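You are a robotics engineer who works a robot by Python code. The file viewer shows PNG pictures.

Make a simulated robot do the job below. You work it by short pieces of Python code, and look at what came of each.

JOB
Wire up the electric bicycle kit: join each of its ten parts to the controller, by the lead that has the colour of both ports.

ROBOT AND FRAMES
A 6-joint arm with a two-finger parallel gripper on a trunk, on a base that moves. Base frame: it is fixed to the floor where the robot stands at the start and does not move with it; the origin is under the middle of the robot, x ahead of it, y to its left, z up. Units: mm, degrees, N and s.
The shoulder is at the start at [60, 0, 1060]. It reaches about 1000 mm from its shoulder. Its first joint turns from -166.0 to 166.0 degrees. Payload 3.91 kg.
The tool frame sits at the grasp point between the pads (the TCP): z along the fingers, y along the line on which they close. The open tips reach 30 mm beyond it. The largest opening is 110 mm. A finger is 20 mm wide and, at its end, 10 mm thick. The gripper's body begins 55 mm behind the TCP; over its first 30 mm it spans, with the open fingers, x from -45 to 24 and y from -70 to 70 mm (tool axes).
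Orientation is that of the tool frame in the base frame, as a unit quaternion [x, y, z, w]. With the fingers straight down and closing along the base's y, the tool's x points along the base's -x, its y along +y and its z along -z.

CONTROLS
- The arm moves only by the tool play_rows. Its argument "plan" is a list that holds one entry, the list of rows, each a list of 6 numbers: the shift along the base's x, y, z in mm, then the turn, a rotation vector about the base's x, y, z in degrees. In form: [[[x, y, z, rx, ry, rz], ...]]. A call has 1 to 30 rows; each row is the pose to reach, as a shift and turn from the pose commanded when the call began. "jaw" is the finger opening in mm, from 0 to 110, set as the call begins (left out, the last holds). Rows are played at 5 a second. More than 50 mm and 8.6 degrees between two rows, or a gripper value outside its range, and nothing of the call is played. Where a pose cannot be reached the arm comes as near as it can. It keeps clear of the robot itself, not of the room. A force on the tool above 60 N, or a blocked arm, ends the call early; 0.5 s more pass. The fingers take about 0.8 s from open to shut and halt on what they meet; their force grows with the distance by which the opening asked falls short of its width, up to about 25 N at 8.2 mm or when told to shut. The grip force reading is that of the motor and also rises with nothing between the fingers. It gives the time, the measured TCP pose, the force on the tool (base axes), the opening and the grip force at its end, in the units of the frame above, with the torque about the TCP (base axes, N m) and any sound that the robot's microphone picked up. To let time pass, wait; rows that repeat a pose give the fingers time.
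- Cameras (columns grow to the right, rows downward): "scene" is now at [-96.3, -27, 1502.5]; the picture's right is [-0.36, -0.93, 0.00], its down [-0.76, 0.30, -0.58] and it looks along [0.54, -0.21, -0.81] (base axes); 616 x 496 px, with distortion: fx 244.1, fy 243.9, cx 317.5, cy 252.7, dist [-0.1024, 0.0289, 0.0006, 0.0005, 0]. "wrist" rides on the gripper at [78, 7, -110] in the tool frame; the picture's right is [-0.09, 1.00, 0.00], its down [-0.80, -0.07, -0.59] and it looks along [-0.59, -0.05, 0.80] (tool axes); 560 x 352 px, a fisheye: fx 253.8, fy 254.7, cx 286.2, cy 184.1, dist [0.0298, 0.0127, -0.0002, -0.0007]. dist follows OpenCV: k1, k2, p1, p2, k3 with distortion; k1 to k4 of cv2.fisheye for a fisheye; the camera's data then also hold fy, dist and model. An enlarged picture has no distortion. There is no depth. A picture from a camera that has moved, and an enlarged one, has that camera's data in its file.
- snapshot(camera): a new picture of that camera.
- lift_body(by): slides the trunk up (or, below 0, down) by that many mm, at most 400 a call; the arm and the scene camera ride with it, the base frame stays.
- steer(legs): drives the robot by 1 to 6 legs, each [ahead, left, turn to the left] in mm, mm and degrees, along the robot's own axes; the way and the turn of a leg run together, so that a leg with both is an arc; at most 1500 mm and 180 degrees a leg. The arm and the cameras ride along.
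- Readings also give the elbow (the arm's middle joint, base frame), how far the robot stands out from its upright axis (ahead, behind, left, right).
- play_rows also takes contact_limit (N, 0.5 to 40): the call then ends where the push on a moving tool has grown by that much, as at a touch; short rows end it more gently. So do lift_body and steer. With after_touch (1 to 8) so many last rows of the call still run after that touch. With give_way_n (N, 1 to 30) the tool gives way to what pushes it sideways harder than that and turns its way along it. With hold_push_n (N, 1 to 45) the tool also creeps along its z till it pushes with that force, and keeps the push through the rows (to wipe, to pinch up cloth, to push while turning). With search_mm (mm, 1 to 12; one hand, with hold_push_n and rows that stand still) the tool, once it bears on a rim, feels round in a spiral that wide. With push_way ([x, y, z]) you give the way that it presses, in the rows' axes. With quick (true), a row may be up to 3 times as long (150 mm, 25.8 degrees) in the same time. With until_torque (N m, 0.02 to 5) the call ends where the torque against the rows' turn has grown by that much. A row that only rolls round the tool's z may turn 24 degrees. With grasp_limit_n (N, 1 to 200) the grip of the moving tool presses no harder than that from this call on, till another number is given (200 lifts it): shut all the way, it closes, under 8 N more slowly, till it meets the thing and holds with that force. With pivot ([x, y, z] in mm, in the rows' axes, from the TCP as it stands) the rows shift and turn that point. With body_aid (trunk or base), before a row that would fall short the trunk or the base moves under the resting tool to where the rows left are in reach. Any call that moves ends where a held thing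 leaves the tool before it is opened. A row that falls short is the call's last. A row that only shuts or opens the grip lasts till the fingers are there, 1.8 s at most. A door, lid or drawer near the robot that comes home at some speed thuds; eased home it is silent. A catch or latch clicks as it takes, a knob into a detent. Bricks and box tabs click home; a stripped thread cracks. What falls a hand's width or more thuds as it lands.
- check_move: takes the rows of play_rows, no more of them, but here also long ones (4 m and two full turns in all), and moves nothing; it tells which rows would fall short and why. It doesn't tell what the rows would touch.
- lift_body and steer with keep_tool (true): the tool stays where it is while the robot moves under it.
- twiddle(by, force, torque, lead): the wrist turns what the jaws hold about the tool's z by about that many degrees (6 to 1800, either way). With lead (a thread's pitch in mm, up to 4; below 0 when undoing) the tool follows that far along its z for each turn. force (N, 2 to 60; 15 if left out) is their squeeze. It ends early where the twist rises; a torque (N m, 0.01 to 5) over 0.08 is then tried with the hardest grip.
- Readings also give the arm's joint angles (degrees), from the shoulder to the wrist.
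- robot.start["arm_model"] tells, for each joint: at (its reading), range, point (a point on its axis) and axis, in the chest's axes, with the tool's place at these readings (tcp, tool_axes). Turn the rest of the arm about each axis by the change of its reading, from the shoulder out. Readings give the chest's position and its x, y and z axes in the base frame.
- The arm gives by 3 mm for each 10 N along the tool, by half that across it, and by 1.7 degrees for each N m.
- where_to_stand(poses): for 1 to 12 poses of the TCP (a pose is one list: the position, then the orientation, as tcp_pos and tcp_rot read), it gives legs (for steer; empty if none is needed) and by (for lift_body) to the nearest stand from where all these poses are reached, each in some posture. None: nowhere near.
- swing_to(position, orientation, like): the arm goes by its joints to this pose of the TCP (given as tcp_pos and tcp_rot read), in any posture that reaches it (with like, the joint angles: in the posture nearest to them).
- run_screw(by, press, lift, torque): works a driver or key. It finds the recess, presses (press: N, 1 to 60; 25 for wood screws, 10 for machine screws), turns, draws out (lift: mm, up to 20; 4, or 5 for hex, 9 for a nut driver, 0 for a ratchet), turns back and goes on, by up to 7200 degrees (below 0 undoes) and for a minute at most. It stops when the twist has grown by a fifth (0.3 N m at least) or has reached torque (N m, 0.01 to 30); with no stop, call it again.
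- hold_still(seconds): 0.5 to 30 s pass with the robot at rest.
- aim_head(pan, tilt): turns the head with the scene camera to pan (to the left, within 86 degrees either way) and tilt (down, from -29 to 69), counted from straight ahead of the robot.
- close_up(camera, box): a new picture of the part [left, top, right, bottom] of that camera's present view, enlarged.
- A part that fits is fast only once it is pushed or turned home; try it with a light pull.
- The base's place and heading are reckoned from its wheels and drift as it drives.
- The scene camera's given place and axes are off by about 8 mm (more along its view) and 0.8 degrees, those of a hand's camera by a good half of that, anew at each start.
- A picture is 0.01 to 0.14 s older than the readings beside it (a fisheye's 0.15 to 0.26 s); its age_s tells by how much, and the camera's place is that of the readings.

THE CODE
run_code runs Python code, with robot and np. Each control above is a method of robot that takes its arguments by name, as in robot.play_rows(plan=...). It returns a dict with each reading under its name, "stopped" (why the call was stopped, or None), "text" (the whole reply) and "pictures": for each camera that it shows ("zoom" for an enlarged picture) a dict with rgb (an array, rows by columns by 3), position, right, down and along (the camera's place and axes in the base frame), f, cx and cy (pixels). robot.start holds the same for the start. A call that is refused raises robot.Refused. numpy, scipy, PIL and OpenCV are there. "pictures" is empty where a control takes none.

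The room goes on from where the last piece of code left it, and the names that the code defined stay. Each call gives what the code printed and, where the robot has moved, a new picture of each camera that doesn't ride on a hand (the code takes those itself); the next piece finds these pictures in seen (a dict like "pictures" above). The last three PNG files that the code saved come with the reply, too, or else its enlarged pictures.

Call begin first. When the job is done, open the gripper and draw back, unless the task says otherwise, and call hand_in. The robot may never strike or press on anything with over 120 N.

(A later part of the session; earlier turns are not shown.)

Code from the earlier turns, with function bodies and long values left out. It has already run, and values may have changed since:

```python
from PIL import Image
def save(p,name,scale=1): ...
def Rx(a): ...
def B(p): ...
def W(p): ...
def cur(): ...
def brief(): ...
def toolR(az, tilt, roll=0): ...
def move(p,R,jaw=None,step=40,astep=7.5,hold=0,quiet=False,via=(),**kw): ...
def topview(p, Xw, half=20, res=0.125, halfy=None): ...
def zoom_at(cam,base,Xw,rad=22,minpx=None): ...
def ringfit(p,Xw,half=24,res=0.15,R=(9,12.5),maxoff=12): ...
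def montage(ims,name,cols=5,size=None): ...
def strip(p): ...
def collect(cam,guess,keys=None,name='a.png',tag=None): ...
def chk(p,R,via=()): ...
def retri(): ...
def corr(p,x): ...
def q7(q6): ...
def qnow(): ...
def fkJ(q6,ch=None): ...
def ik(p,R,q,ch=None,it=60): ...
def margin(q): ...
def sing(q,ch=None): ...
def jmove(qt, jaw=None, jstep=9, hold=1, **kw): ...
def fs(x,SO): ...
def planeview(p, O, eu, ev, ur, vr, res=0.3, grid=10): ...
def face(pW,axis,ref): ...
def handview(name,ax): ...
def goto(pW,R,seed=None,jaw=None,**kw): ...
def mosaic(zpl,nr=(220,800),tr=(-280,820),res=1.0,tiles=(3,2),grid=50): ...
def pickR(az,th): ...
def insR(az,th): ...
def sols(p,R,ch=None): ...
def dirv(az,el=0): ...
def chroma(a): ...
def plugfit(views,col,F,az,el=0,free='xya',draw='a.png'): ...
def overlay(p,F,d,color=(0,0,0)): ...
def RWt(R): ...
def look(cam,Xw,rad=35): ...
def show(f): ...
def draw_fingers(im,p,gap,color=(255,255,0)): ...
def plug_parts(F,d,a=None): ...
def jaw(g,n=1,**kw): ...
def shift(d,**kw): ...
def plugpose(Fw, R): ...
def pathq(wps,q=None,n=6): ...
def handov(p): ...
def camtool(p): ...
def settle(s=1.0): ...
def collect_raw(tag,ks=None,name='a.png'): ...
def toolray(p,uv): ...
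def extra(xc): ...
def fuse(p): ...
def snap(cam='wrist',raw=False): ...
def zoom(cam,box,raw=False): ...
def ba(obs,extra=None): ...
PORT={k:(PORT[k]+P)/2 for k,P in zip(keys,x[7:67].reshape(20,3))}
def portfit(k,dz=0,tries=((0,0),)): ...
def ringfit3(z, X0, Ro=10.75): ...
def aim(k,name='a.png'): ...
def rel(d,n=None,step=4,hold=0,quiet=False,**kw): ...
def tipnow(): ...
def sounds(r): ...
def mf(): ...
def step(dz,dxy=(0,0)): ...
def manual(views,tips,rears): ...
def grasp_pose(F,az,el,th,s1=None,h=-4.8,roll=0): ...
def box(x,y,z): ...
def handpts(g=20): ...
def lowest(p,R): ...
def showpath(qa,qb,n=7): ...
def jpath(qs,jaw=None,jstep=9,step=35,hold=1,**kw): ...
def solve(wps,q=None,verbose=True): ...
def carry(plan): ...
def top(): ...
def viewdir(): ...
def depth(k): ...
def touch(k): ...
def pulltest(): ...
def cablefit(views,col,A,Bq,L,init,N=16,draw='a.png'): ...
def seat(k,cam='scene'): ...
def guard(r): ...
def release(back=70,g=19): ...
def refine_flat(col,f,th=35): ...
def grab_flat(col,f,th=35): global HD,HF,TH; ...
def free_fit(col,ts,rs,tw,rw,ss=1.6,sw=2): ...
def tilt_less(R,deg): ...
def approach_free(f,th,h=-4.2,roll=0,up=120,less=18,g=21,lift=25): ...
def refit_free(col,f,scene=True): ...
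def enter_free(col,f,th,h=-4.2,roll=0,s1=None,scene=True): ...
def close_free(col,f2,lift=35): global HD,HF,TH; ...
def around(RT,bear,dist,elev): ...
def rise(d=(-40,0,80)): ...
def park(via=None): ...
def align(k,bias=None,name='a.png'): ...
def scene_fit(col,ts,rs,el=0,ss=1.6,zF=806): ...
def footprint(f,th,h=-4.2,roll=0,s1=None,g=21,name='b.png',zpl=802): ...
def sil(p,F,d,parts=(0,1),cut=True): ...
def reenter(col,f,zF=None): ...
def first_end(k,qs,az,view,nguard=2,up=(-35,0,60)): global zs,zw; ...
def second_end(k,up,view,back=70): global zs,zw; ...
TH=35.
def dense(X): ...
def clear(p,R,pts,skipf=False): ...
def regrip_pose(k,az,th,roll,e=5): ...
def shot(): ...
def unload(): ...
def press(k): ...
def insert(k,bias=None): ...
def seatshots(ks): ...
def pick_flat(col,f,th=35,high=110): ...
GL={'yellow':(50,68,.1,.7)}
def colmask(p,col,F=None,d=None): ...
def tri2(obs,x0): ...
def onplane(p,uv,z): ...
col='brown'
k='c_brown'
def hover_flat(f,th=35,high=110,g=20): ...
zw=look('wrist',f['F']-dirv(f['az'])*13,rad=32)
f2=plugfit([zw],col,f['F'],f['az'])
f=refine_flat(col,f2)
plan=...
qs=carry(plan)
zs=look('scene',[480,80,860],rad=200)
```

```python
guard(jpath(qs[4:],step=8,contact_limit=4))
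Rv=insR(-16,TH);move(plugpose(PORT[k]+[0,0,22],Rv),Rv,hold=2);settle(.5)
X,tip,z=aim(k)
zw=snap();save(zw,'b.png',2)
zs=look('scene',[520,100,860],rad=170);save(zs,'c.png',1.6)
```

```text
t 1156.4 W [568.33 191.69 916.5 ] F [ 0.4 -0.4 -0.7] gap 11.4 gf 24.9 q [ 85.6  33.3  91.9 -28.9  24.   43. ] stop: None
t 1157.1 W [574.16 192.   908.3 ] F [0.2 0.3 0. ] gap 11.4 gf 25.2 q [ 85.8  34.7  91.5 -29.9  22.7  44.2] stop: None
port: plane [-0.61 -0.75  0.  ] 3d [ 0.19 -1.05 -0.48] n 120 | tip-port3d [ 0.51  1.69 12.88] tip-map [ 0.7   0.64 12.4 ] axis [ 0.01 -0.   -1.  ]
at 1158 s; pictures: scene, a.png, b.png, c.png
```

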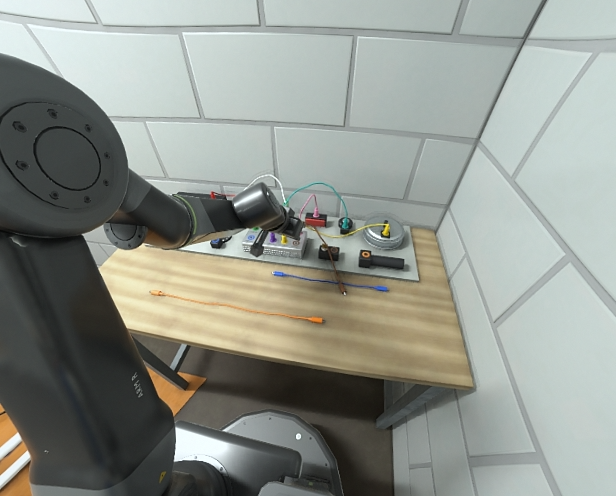

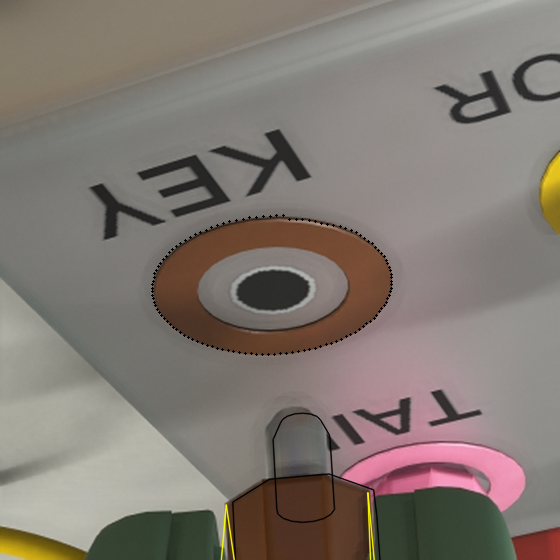

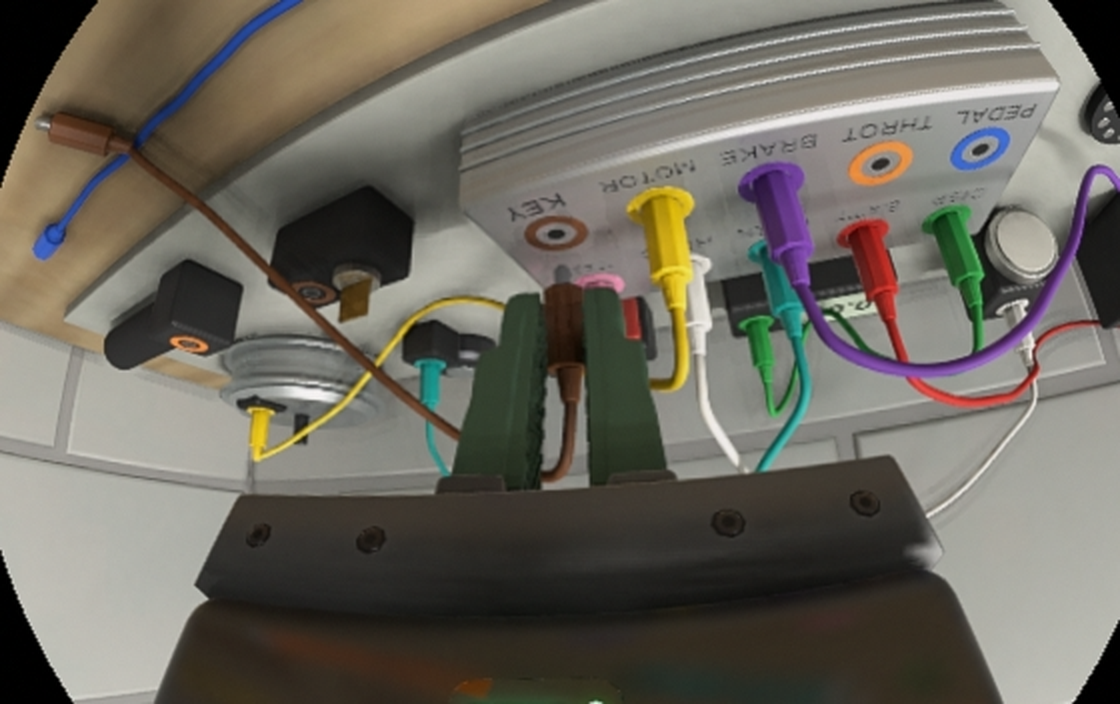

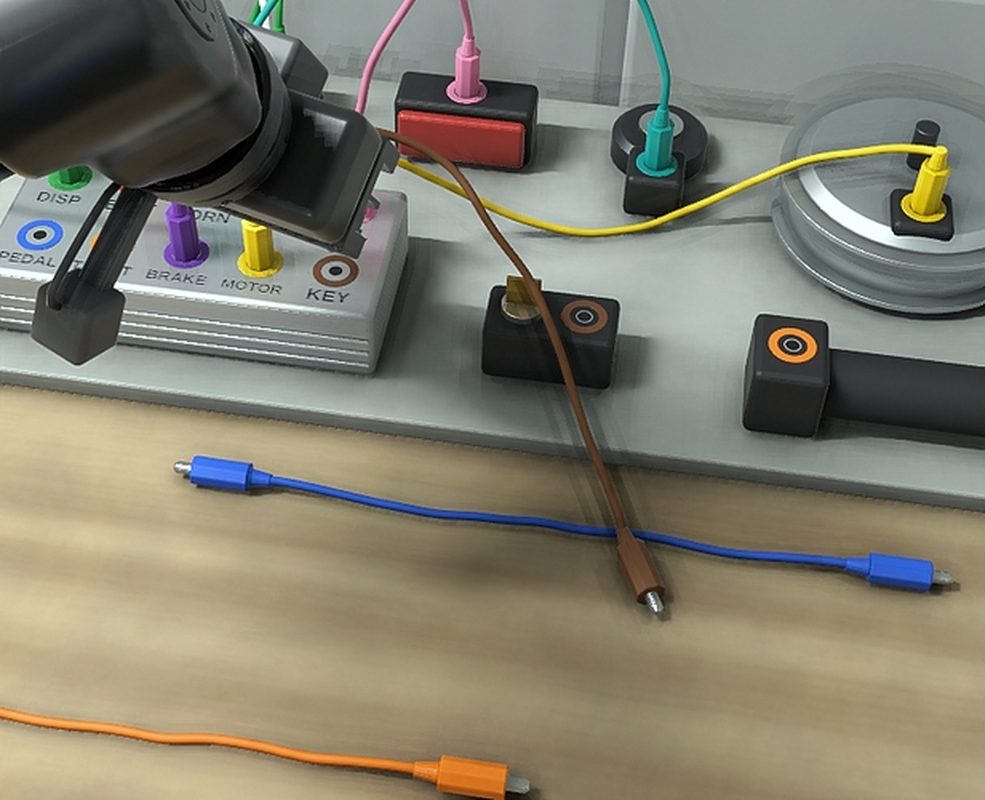

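```python
plan=[([565,182,900],-25,TH),([505,215,895],-50,28),([440,258,885],-70,22)]
qs=carry(plan)
guard(jpath(qs[:1],step=8,contact_limit=4));guard(jpath(qs[1:],step=8));settle(.5)
zs=look('scene',[500,120,840],rad=170);save(zs,'c.png',1.6)
```

```text
[ 84.  30.  95. -37.  29.  58.] sing 35 lowz 877 maxn 606
[ 76.  29.  94. -34.  48.  84.] sing 44 lowz 900 maxn 579
[ 70.  27.  96. -26.  59. 103.] sing 75 lowz 891 maxn 535
t 1159.6 W [546.5  189.63 934.9 ] F [ 0.5  0.4 -1.3] gap 11.4 gf 25.1 q [ 84.3  30.1  94.6 -36.   28.7  58. ] stop: None
t 1164.2 W [433.76 269.56 923.8 ] F [-1.1 -0.1  0.8] gap 11.4 gf 25.3 q [ 69.9  26.8  95.9 -25.7  59.8 102.8] stop: None
at 1165 s; pictures: scene, c.png
```

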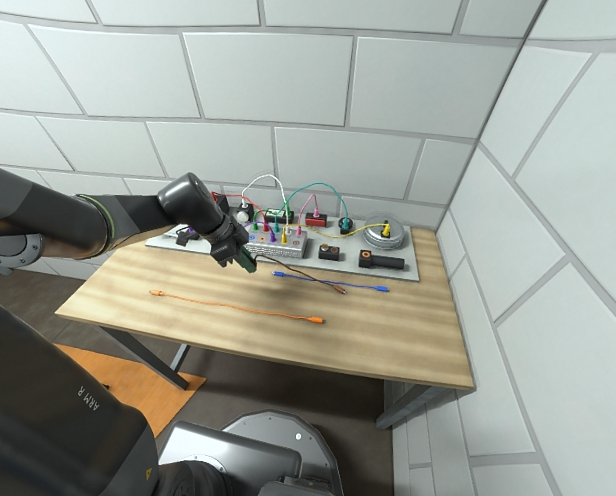

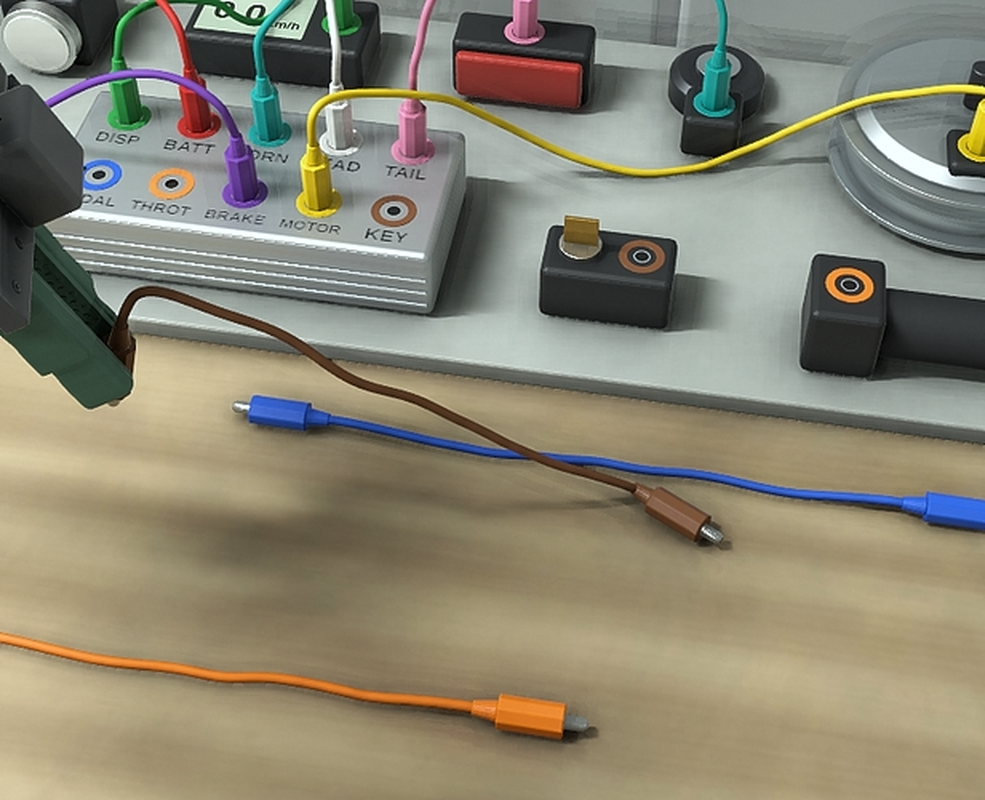

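```python
qs=carry([([375,285,885],-65,22)])
guard(jpath(qs,step=8));settle(.5)
zs=look('scene',[480,120,840],rad=170);save(zs,'b.png',1.6)
plan=[([450,235,900],-70,22),([515,205,900],-55,28),([565,185,900],-25,TH),(PORT[k]+[-4,0,28],-16,TH)]
qs=carry(plan)
guard(jpath(qs[:2],step=8));guard(jpath(qs[2:],step=8,contact_limit=4))
Rv=insR(-16,TH);move(plugpose(PORT[k]+[0,0,22],Rv),Rv,hold=2);settle(.5)
zs=look('scene',[500,120,840],rad=170);save(zs,'c.png',1.6)
```

```text
[ 63.  20. 107. -27.  57. 106.] sing 92 lowz 891 maxn 489
t 1167.1 W [369.07 294.34 922.9 ] F [ 0.5  0.5 -0.1] gap 11.4 gf 24.3 q [ 63.2  19.7 106.5 -26.6  57.4 106.6] stop: None
[ 73.  26.  94. -26.  60.  99.] sing 92 lowz 893 maxn 499
[ 77.  30.  91. -33.  52.  87.] sing 80 lowz 906 maxn 549
[ 84.  30.  95. -37.  29.  59.] sing 43 lowz 902 maxn 579
[ 86.  34.  92. -29.  23.  43.] sing 36 lowz 884 maxn 601
t 1172.2 W [503.39 218.72 935.4 ] F [0.6 0.  0. ] gap 11.4 gf 25.1 q [ 77.3  30.2  91.6 -33.7  51.3  86.7] stop: None
t 1175.7 W [569.81 191.01 914.1 ] F [-0.5  0.3  0. ] gap 11.3 gf 24.9 q [ 85.7  33.6  92.1 -29.   23.3  43.3] stop: None
t 1176.5 W [573.65 190.4  909.1 ] F [-0.4  0.   0.8] gap 11.3 gf 25.3 q [ 85.8  34.6  91.1 -28.4  23.8  42.6] stop: None
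at 1177 s; pictures: scene, b.png, c.png
```

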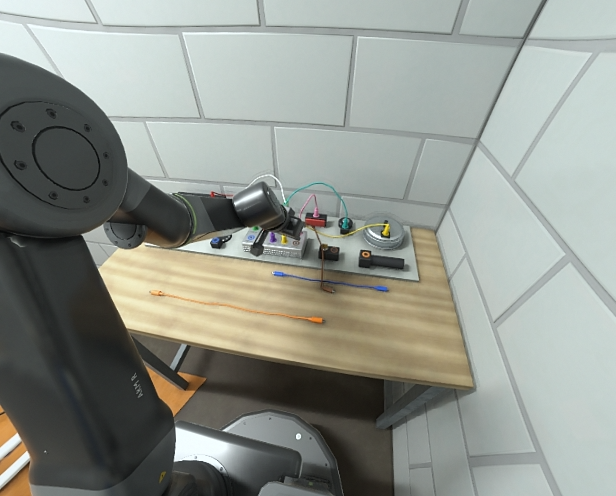

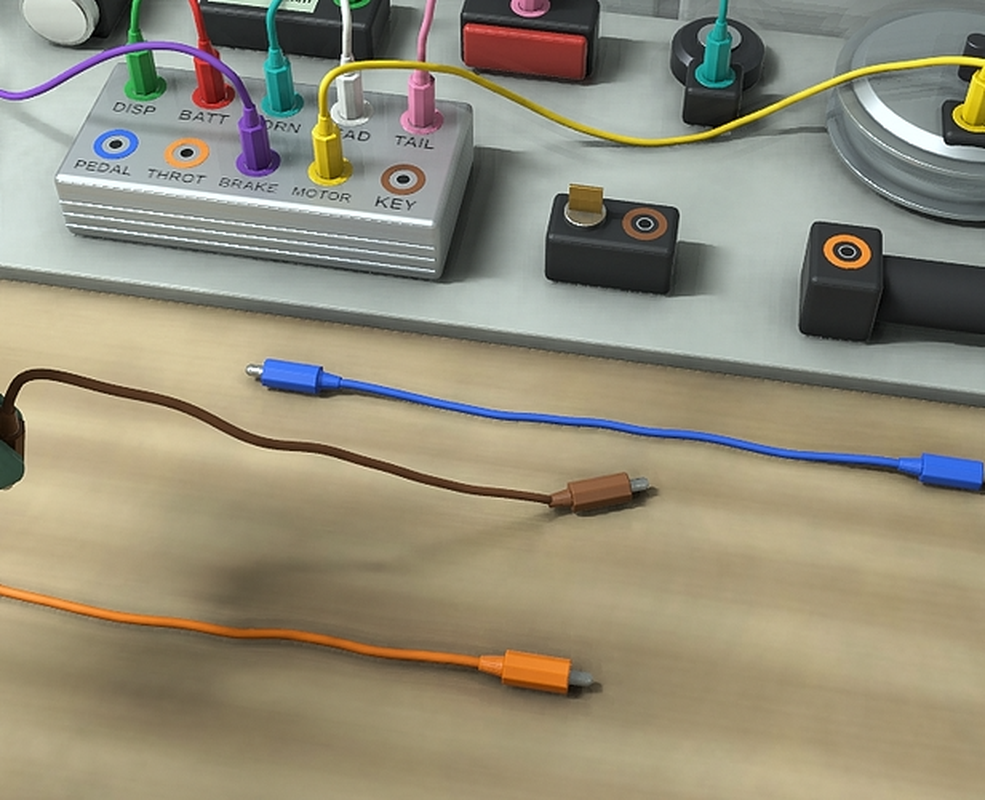

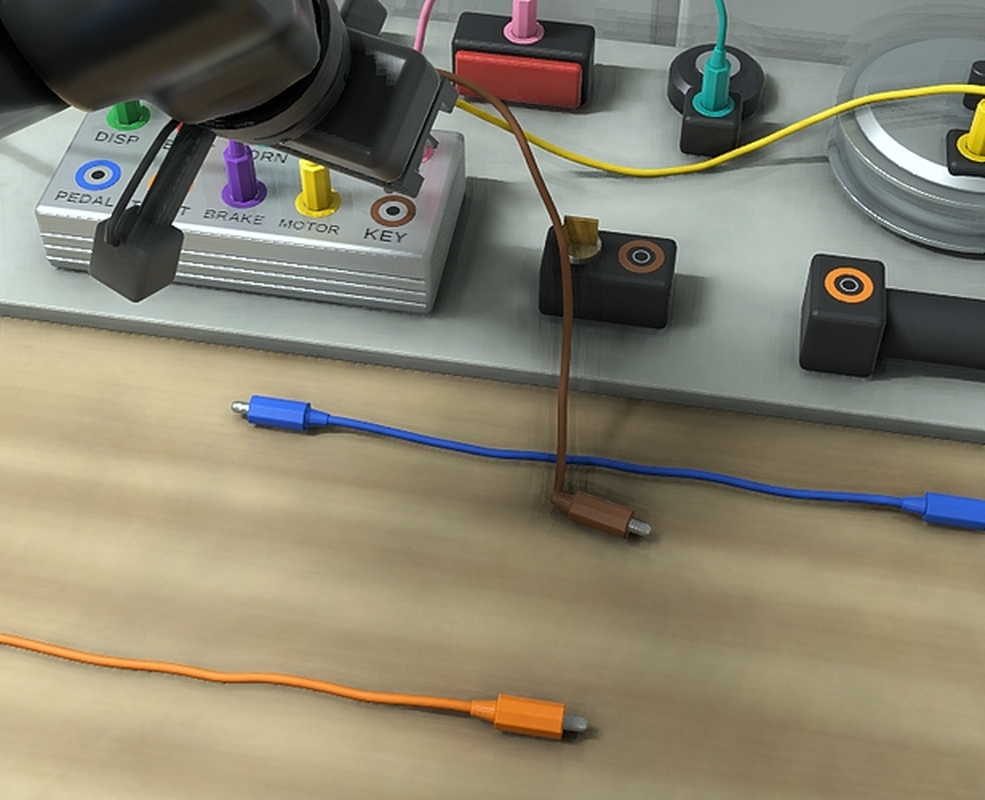

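```python
ok=insert(k)
if ok:
    release();rise((-35,0,60));settle(.5)
zw=snap();save(zw,'b.png',2)
zs=look('scene',[510,100,840],rad=150);save(zs,'c.png',1.6)
```

```text
port: plane [ 0.01 -0.61  0.  ] 3d [ 0.34 -0.73 -0.16] n 120 | tip-port3d [-1.09  0.78 13.16] tip-map [-0.75  0.05 13.  ] axis [-0.01  0.   -1.  ]
port: plane [ 0.09 -0.61  0.  ] 3d [ 0.85 -0.9  -0.43] n 109 | tip-port3d [-0.88  0.5   3.79] tip-map [-0.03 -0.4   3.36] axis [-0.01  0.   -1.  ]
touch: tip [-0.41 -1.12 -4.55] F [ 0.8  -0.51 -1.28] stopped []
  dz -4 tip [ 0.04 -0.65 -4.94] F [-0.46 -0.67  7.24] []
  dz -1.8 tip [ 0.5  -1.27 -4.46] F [-0.36 -1.02  9.02] []
  dz -1.8 tip [-0.15 -1.44 -5.32] F [-1.62  0.33 10.91] []
  dz -1.8 tip [-1.42 -0.53 -9.06] F [-1.37  0.73  8.98] ['heard: snap']
  dz -1.8 tip [  0.52   0.16 -10.28] F [-1.94  0.97 10.3 ] []
  dz -1.8 tip [  0.36   0.02 -10.33] F [-1.85  0.82 15.26] []
  dz 5.6 tip [  0.52  -0.01 -10.24] F [0.1  1.14 2.83] []
final tip [  0.43  -0.35 -10.45] ok True
t 1190.8 W [574.42 190.1  884.6 ] F [0.9 0.7 0. ] gap 19.4 gf 0.1 q [ 86.1  36.9  93.  -33.9  20.2  47.9] stop: None
t 1194.0 W [536.   201.14 941.8 ] F [0.1 0.4 0.1] gap 19.4 gf 0.2 q [ 84.   27.8  95.6 -28.2  26.6  43.1] stop: None
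t 1197.2 W [ 501.79  202.14 1003.2 ] F [ 0.2  0.2 -0.9] gap 19.4 gf 0.0 q [ 83.1  19.1  95.4 -22.6  35.   37.1] stop: None
at 1198 s; pictures: scene, a.png, b.png, c.png
```

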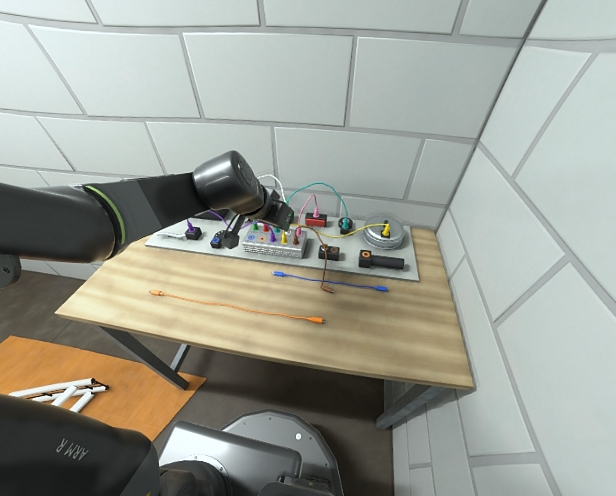

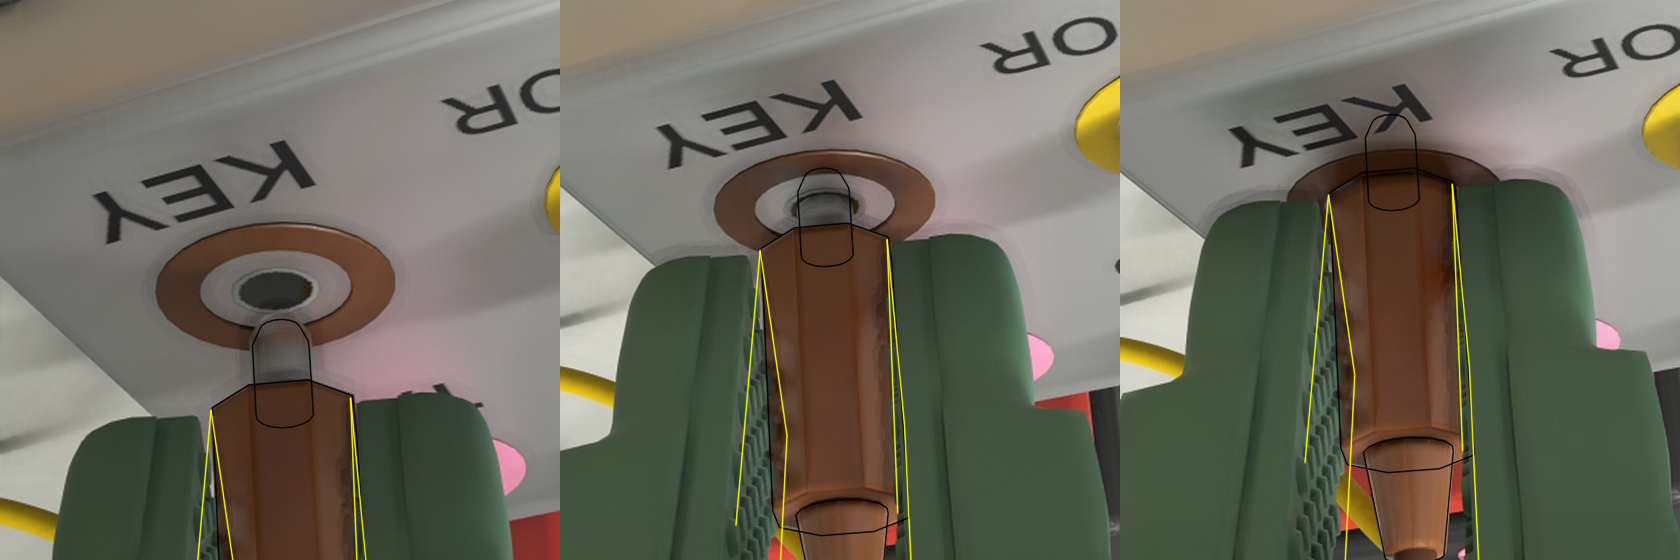

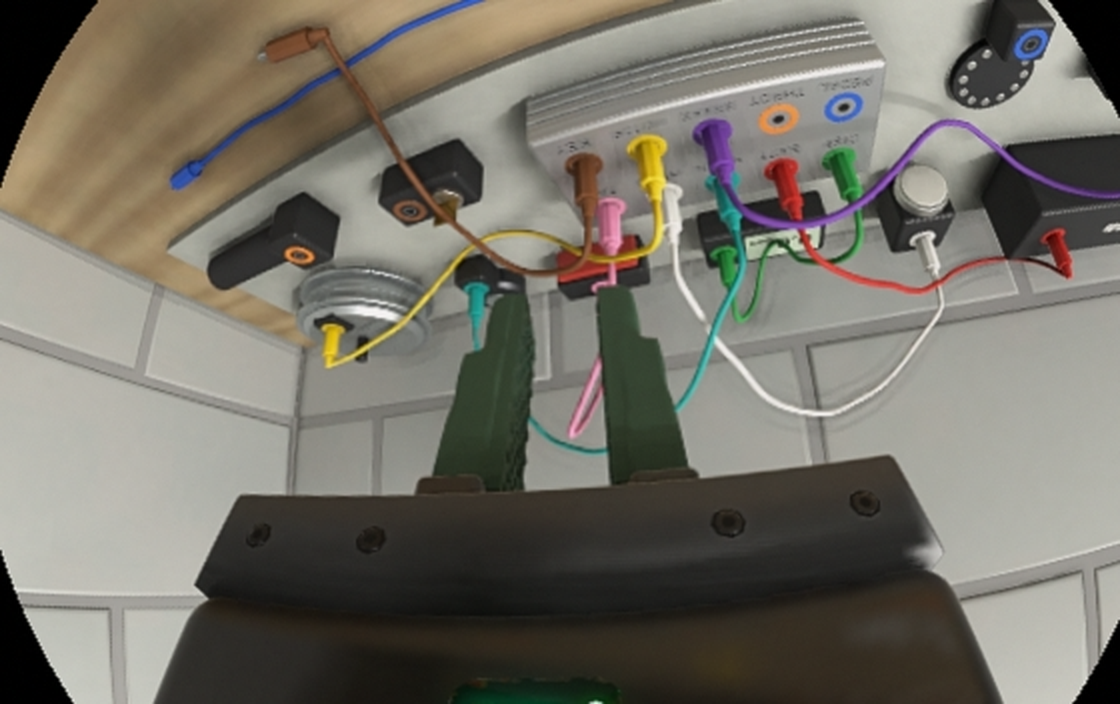

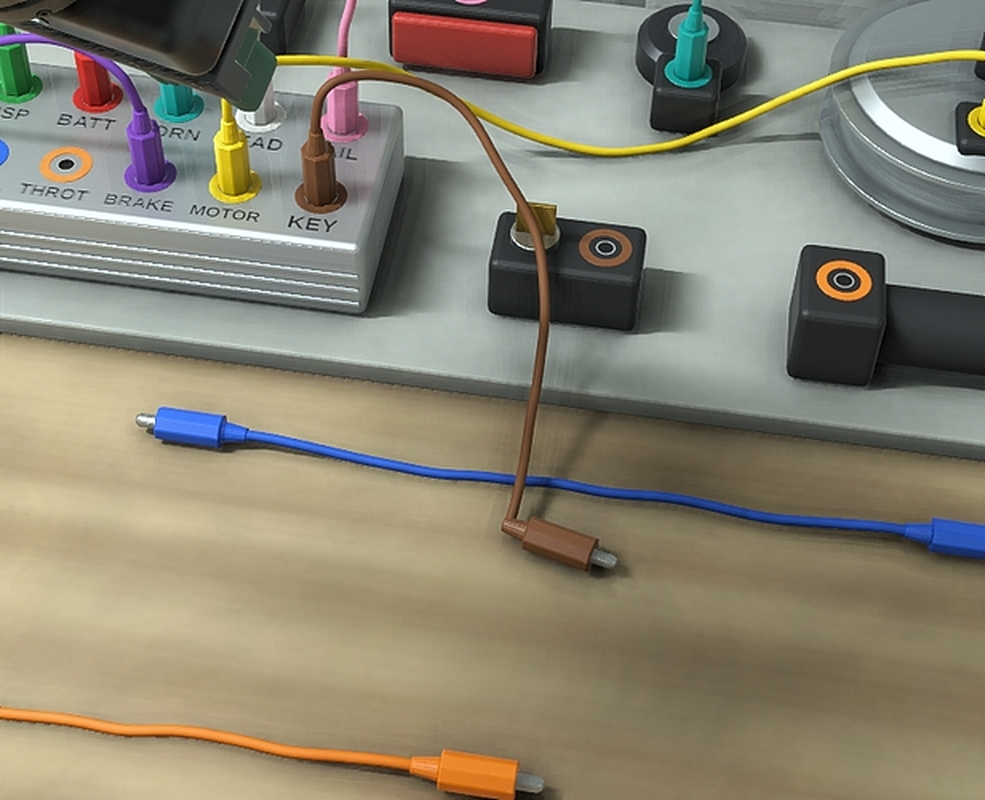

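```python
f=scene_fit(col,(617,563),(525,535),el=0)
Bq=f['F']-dirv(f['az'])*37
XB=cablefit([zw,zs],col,PORT['c_brown']+[0,0,37],Bq,263,[[592,175,918],[580,130,900],[540,105,850]],N=20,draw='b.png');print(XB.round(0))
for th in (38,45):
    p,R=grasp_pose(f['F'],f['az'],0,th,h=-5.2)
    P=W(B(p)+handpts()@R.T);print(th,P[P[:,0]>525].round(0).tolist())
    L=(B(XB)-B(p))@R;print(L[-8:].round(0).tolist())
    q=solve([(p,R)])[0];print([W(x).round(0) for x in fkJ(q)[3][-3:]])
```

```text
[469.08  54.68 806.  ] -99.9294499931202 36.120416145284295
{'F': array([469.13,  54.66, 806.  ]), 'az': -103.71, 'el': 0.0, 'score': 0.75}
[[593. 186. 889.]
 [591. 185. 902.]
 [592. 180. 913.]
 [597. 168. 916.]
 [602. 158. 911.]
 [607. 147. 906.]
 [608. 135. 899.]
 [605. 125. 892.]
 [600. 117. 883.]
 [594. 109. 874.]
 [588. 101. 866.]
 [580.  95. 857.]
 [571.  90. 849.]
 [561.  87. 842.]
 [549.  86. 836.]
 [537.  86. 831.]
 [525.  87. 826.]
 [512.  87. 821.]
 [500.  86. 817.]
 [488.  86. 813.]
 [478.  91. 806.]]
38 [[545.0, 131.0, 843.0], [554.0, 168.0, 872.0], [539.0, 103.0, 879.0], [548.0, 140.0, 909.0], [526.0, 183.0, 851.0]]
[[-0.0, -81.0, -24.0], [-3.0, -70.0, -17.0], [-5.0, -58.0, -12.0], [-7.0, -46.0, -7.0], [-9.0, -34.0, -2.0], [-10.0, -23.0, 4.0], [-11.0, -11.0, 9.0], [-18.0, -0.0, 11.0]]
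[ 86.  52.  88. -53.  71. -40.] sing 55 lowz 801 maxn 554
[array([ 317.,  272., 1108.]), array([516., 245., 953.]), array([502., 192., 910.])]
45 [[544.0, 127.0, 852.0], [552.0, 160.0, 886.0], [537.0, 95.0, 884.0], [545.0, 128.0, 918.0]]
[[-6.0, -81.0, -23.0], [-7.0, -70.0, -17.0], [-9.0, -58.0, -11.0], [-10.0, -46.0, -6.0], [-11.0, -34.0, -0.0], [-12.0, -23.0, 5.0], [-13.0, -11.0, 11.0], [-19.0, -0.0, 13.0]]
[ 87.  49.  88. -48.  67. -45.] sing 55 lowz 801 maxn 552
[array([ 309.,  263., 1122.]), array([511., 227., 974.]), array([500., 179., 925.])]
at 1198 s; pictures: a.png, b.png
```

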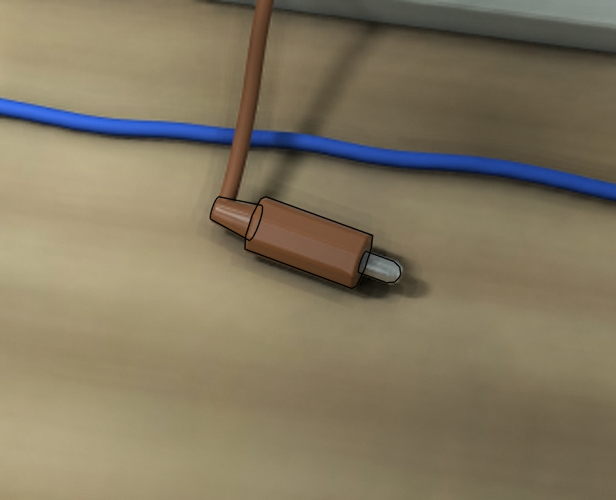

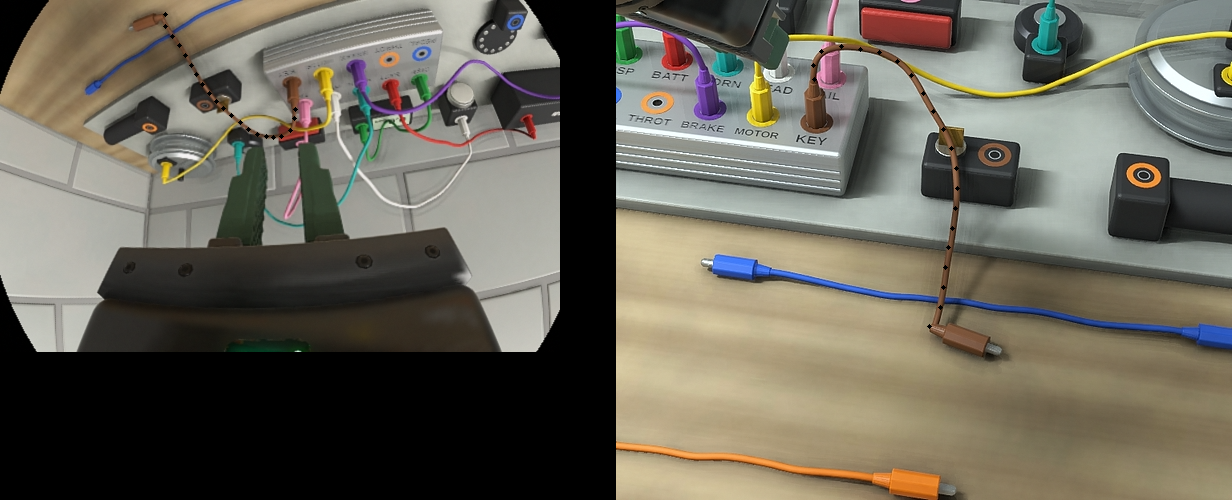

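```python
approach_free(f,47,h=-5.2,less=12,g=20,up=110,lift=25)
f=refit_free(col,f)
footprint(f,47,h=-5.2,g=20)
zs=look('scene',[500,90,840],rad=110);save(zs,'c.png',1.6)
```

```text
[ 83.  18.  93. -21.  39.  35.] sing 55 lowz 972 maxn 533
[ 87.  35.  79. -31.  77. -65.] sing 61 lowz 934 maxn 554
[ 85.  43.  85. -40.  71. -52.] sing 104 lowz 856 maxn 558
[ 85.  47.  86. -44.  70. -48.] sing 102 lowz 826 maxn 558
t 1201.8 W [481.61 109.33 964.6 ] F [ 1.   0.3 -0.1] gap 19.4 gf 0.2 q [ 87.6  35.2  78.3 -30.2  77.5 -64.8] stop: None
t 1206.9 W [481.76 109.72 853.4 ] F [ 0.4 -0.1  0.5] gap 19.4 gf 0.1 q [ 84.9  46.5  86.6 -43.8  69.7 -47.6] stop: None
{'F': array([469.52,  53.81, 806.05]), 'az': -103.31, 'el': 1.29, 'score': 0.85}
[[464.21  74.81 800.42]
 [453.5   77.34 800.42]]
[[483.67  70.2  800.42]
 [494.37  67.67 800.42]]
at 1207 s; pictures: scene, a.png, b.png, c.png
```

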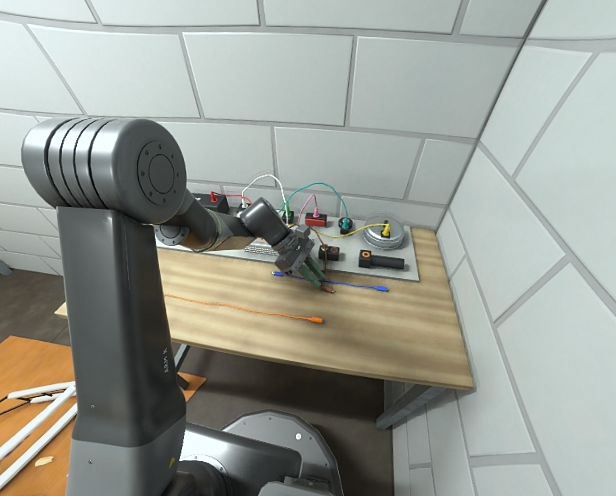

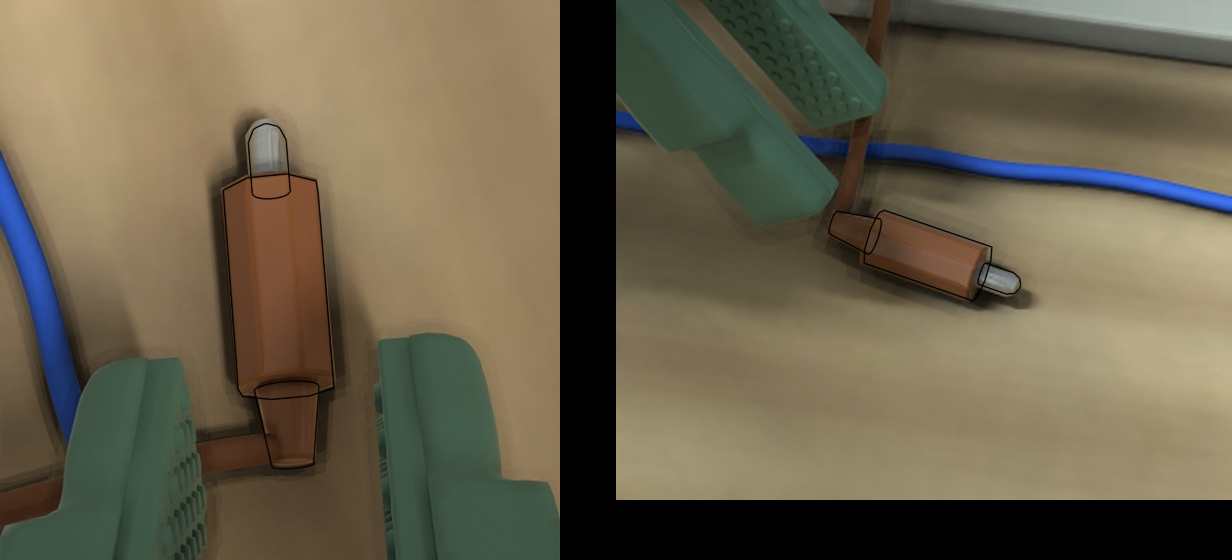

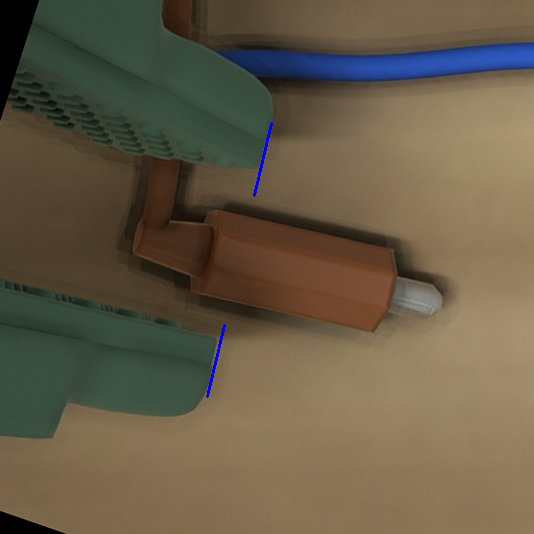

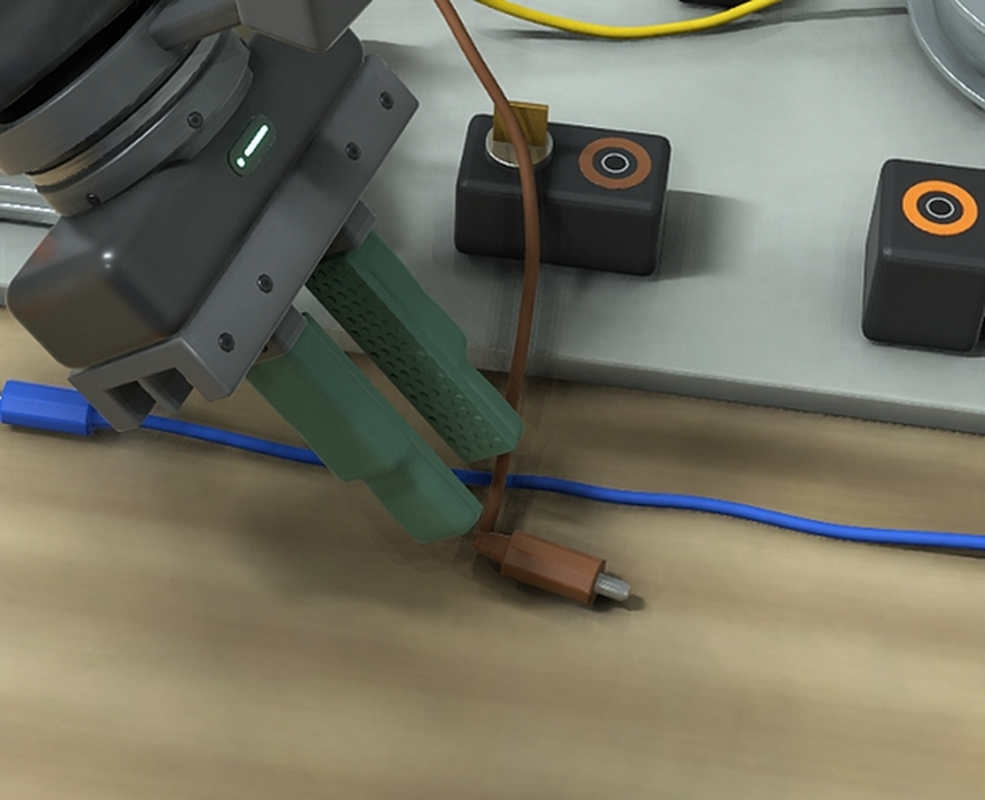

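```python
f['F'][2]=806;f['el']=0
p,R=grasp_pose(f['F'],f['az'],0,47,h=-5.2);move(p+[0,0,26],R,hold=1,step=8)
grab_flat(col,f,47)
zs=look('scene',[520,90,850],rad=130);save(zs,'c.png',1.6)
```

```text
t 1208.7 W [476.53  84.81 855.4 ] F [ 0.4 -0.3  0.5] gap 19.4 gf 0.1 q [ 87.5  45.9  87.5 -45.1  68.1 -48.8] stop: None
{'F': array([470.11,  53.09, 806.  ]), 'az': -103.09, 'el': 0.0, 'score': 0.95}
corr [ -0.14  -1.24 -13.6 ]
corner z 799.741096961338 True
{'F': array([469.12,  53.2 , 805.74]), 'az': -102.99, 'el': 0.0, 'score': 0.95}
in hand [ 8.68 -0.02 39.19] [ 0.73 -0.    0.68]
t 1215.2 W [476.89  83.95 828.9 ] F [ 0.4 -0.3  0.5] gap 11.3 gf 25.2 q [ 87.6  48.5  88.5 -46.9  65.6 -46.1] stop: None
t 1216.6 W [477.13  89.52 862.9 ] F [0.8 0.4 0.1] gap 11.3 gf 24.8 q [ 87.   45.3  87.2 -45.3  69.  -49.3] stop: None
slip [-0.71 -0.38]
finger end above the face 4.582063090212423 TH 47.048210244008935
at 1217 s; pictures: scene, a.png, c.png
```

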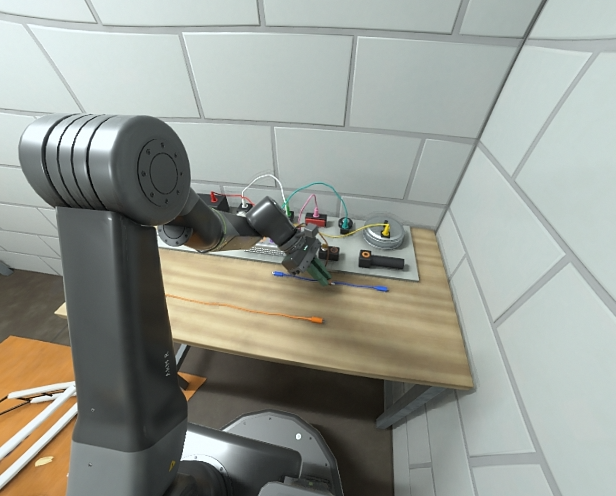

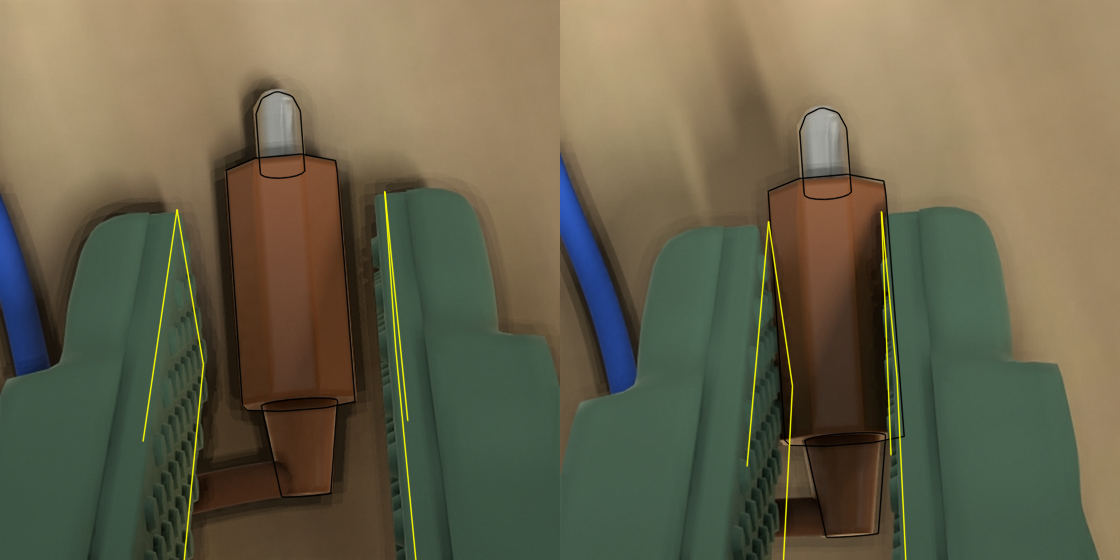

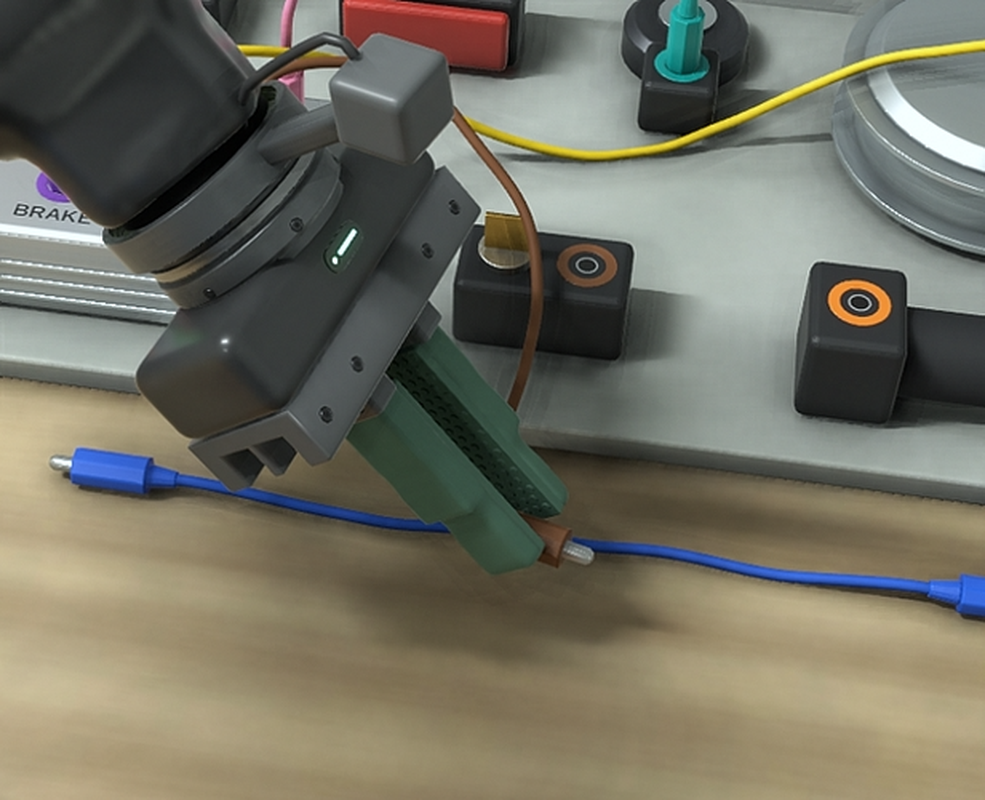

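```python
k='p_brown';RT=PORT['c_brown']+[0,0,37]
plan=[(around(RT,-133,228,12),68,-30),(around(RT,-122,228,27),58,8),(around(RT,-103,226,30),52,36),(around(RT,-86,222,28),50,TH),([602,30,925],52,TH),(PORT[k]+[0,-6,42],55,TH),(PORT[k]+[0,0,26],55,TH)]
for P,a,t in plan: print(np.round(P),a,t)
qs=carry(plan)
for q in qs:
    p,R,J,pts=fkJ(q);print([W(x).round(0) for x in pts[-3:]])
guard(jpath(qs[:2],step=10));guard(jpath(qs[2:4],step=10,contact_limit=4));settle(.5)
zw=snap();save(zw,'b.png',2)
```

```text
[441.  23. 901.] 68 -30
[485.  13. 957.] 58 8
[549.  -5. 966.] 52 36
[607. -10. 957.] 50 47.048210244008935
[602  30 925] 52 47.048210244008935
[593.  62. 886.] 55 47.048210244008935
[593.  68. 870.] 55 47.048210244008935
[ 95.  36.  83. -30.  73. -61.] sing 101 lowz 836 maxn 554
[110.  35.  62.   8.  81. -80.] sing 107 lowz 899 maxn 542
[121.  42.  51.  36.  84. -87.] sing 106 lowz 961 maxn 575
[123.  49.  43.  47.  84. -87.] sing 99 lowz 962 maxn 627
[120.  48.  50.  48.  79. -91.] sing 99 lowz 930 maxn 627
[118.  48.  56.  49.  75. -97.] sing 106 lowz 891 maxn 622
[117.  49.  57.  49.  74. -98.] sing 110 lowz 875 maxn 614
[array([ 266.,  221., 1198.]), array([ 489.,  142., 1108.]), array([ 476.,  110., 1047.])]
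[array([ 269.,  138., 1239.]), array([ 472.,   -8., 1199.]), array([ 477.,   -0., 1130.])]
[array([ 286.,   60., 1219.]), array([ 465., -113., 1168.]), array([ 490.,  -80., 1111.])]
[array([ 317.,   28., 1186.]), array([ 495., -142., 1129.]), array([ 528., -103., 1082.])]
[array([ 315.,   51., 1180.]), array([ 496., -106., 1097.]), array([ 527.,  -66., 1049.])]
[array([ 317.,   65., 1167.]), array([ 494.,  -80., 1058.]), array([ 523.,  -38., 1011.])]
[array([ 320.,   68., 1160.]), array([ 494.,  -74., 1042.]), array([523., -32., 995.])]
t 1222.5 W [485.09  15.1  994.9 ] F [-0.5  0.4  1.1] gap 11.3 gf 24.9 q [110.5  34.9  62.3   8.3  81.3 -80.8] stop: None
t 1228.0 W [591.78 -28.49 989.4 ] F [ 0.4 -0.1  0.2] gap 11.3 gf 25.4 q [122.4  49.1  42.9  46.8  83.5 -86.5] stop: None
at 1228 s; pictures: scene, b.png
```

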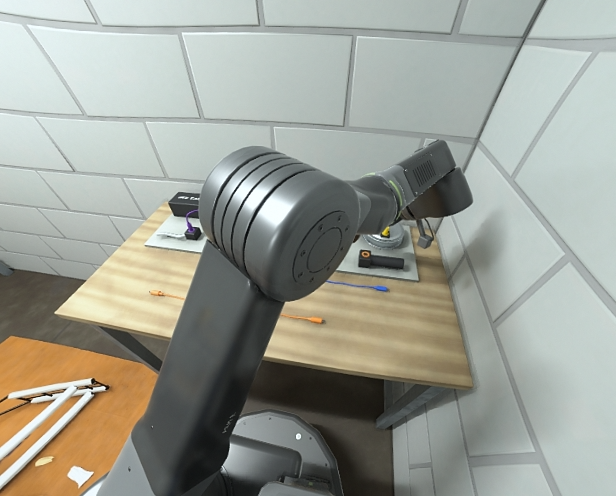

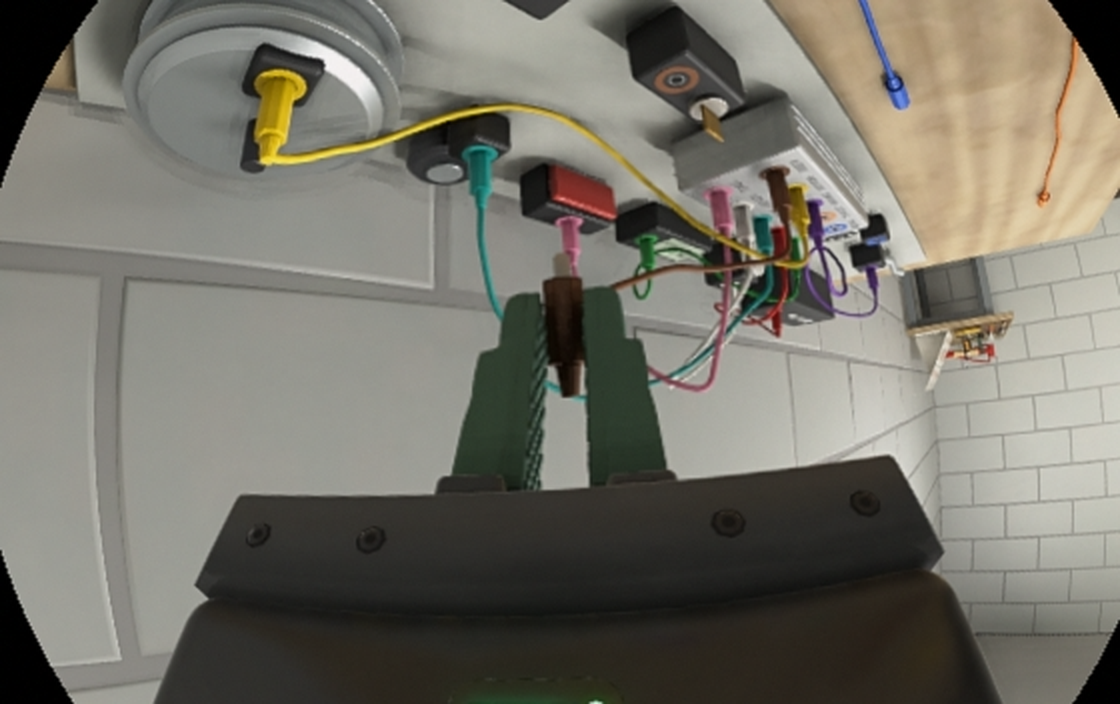

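```python
plan=[([635,15,960],45,TH),([648,62,945],45,TH),([645,72,905],48,TH)]
qs=carry(plan)
guard(jpath(qs,step=8,contact_limit=4));settle(.5)
zw=snap();save(zw,'b.png',2)
```

```text
[119.  48.  44.  46.  77. -81.] sing 99 lowz 961 maxn 654
[115.  47.  49.  47.  72. -81.] sing 99 lowz 950 maxn 667
[114.  49.  51.  48.  70. -86.] sing 102 lowz 910 maxn 667
t 1234.7 W [628.13  54.1  938.6 ] F [-0.9 -0.1  0.3] gap 11.3 gf 25.1 q [114.4  49.1  51.3  48.2  69.9 -86.1] stop: None
at 1235 s; pictures: scene, b.png
```

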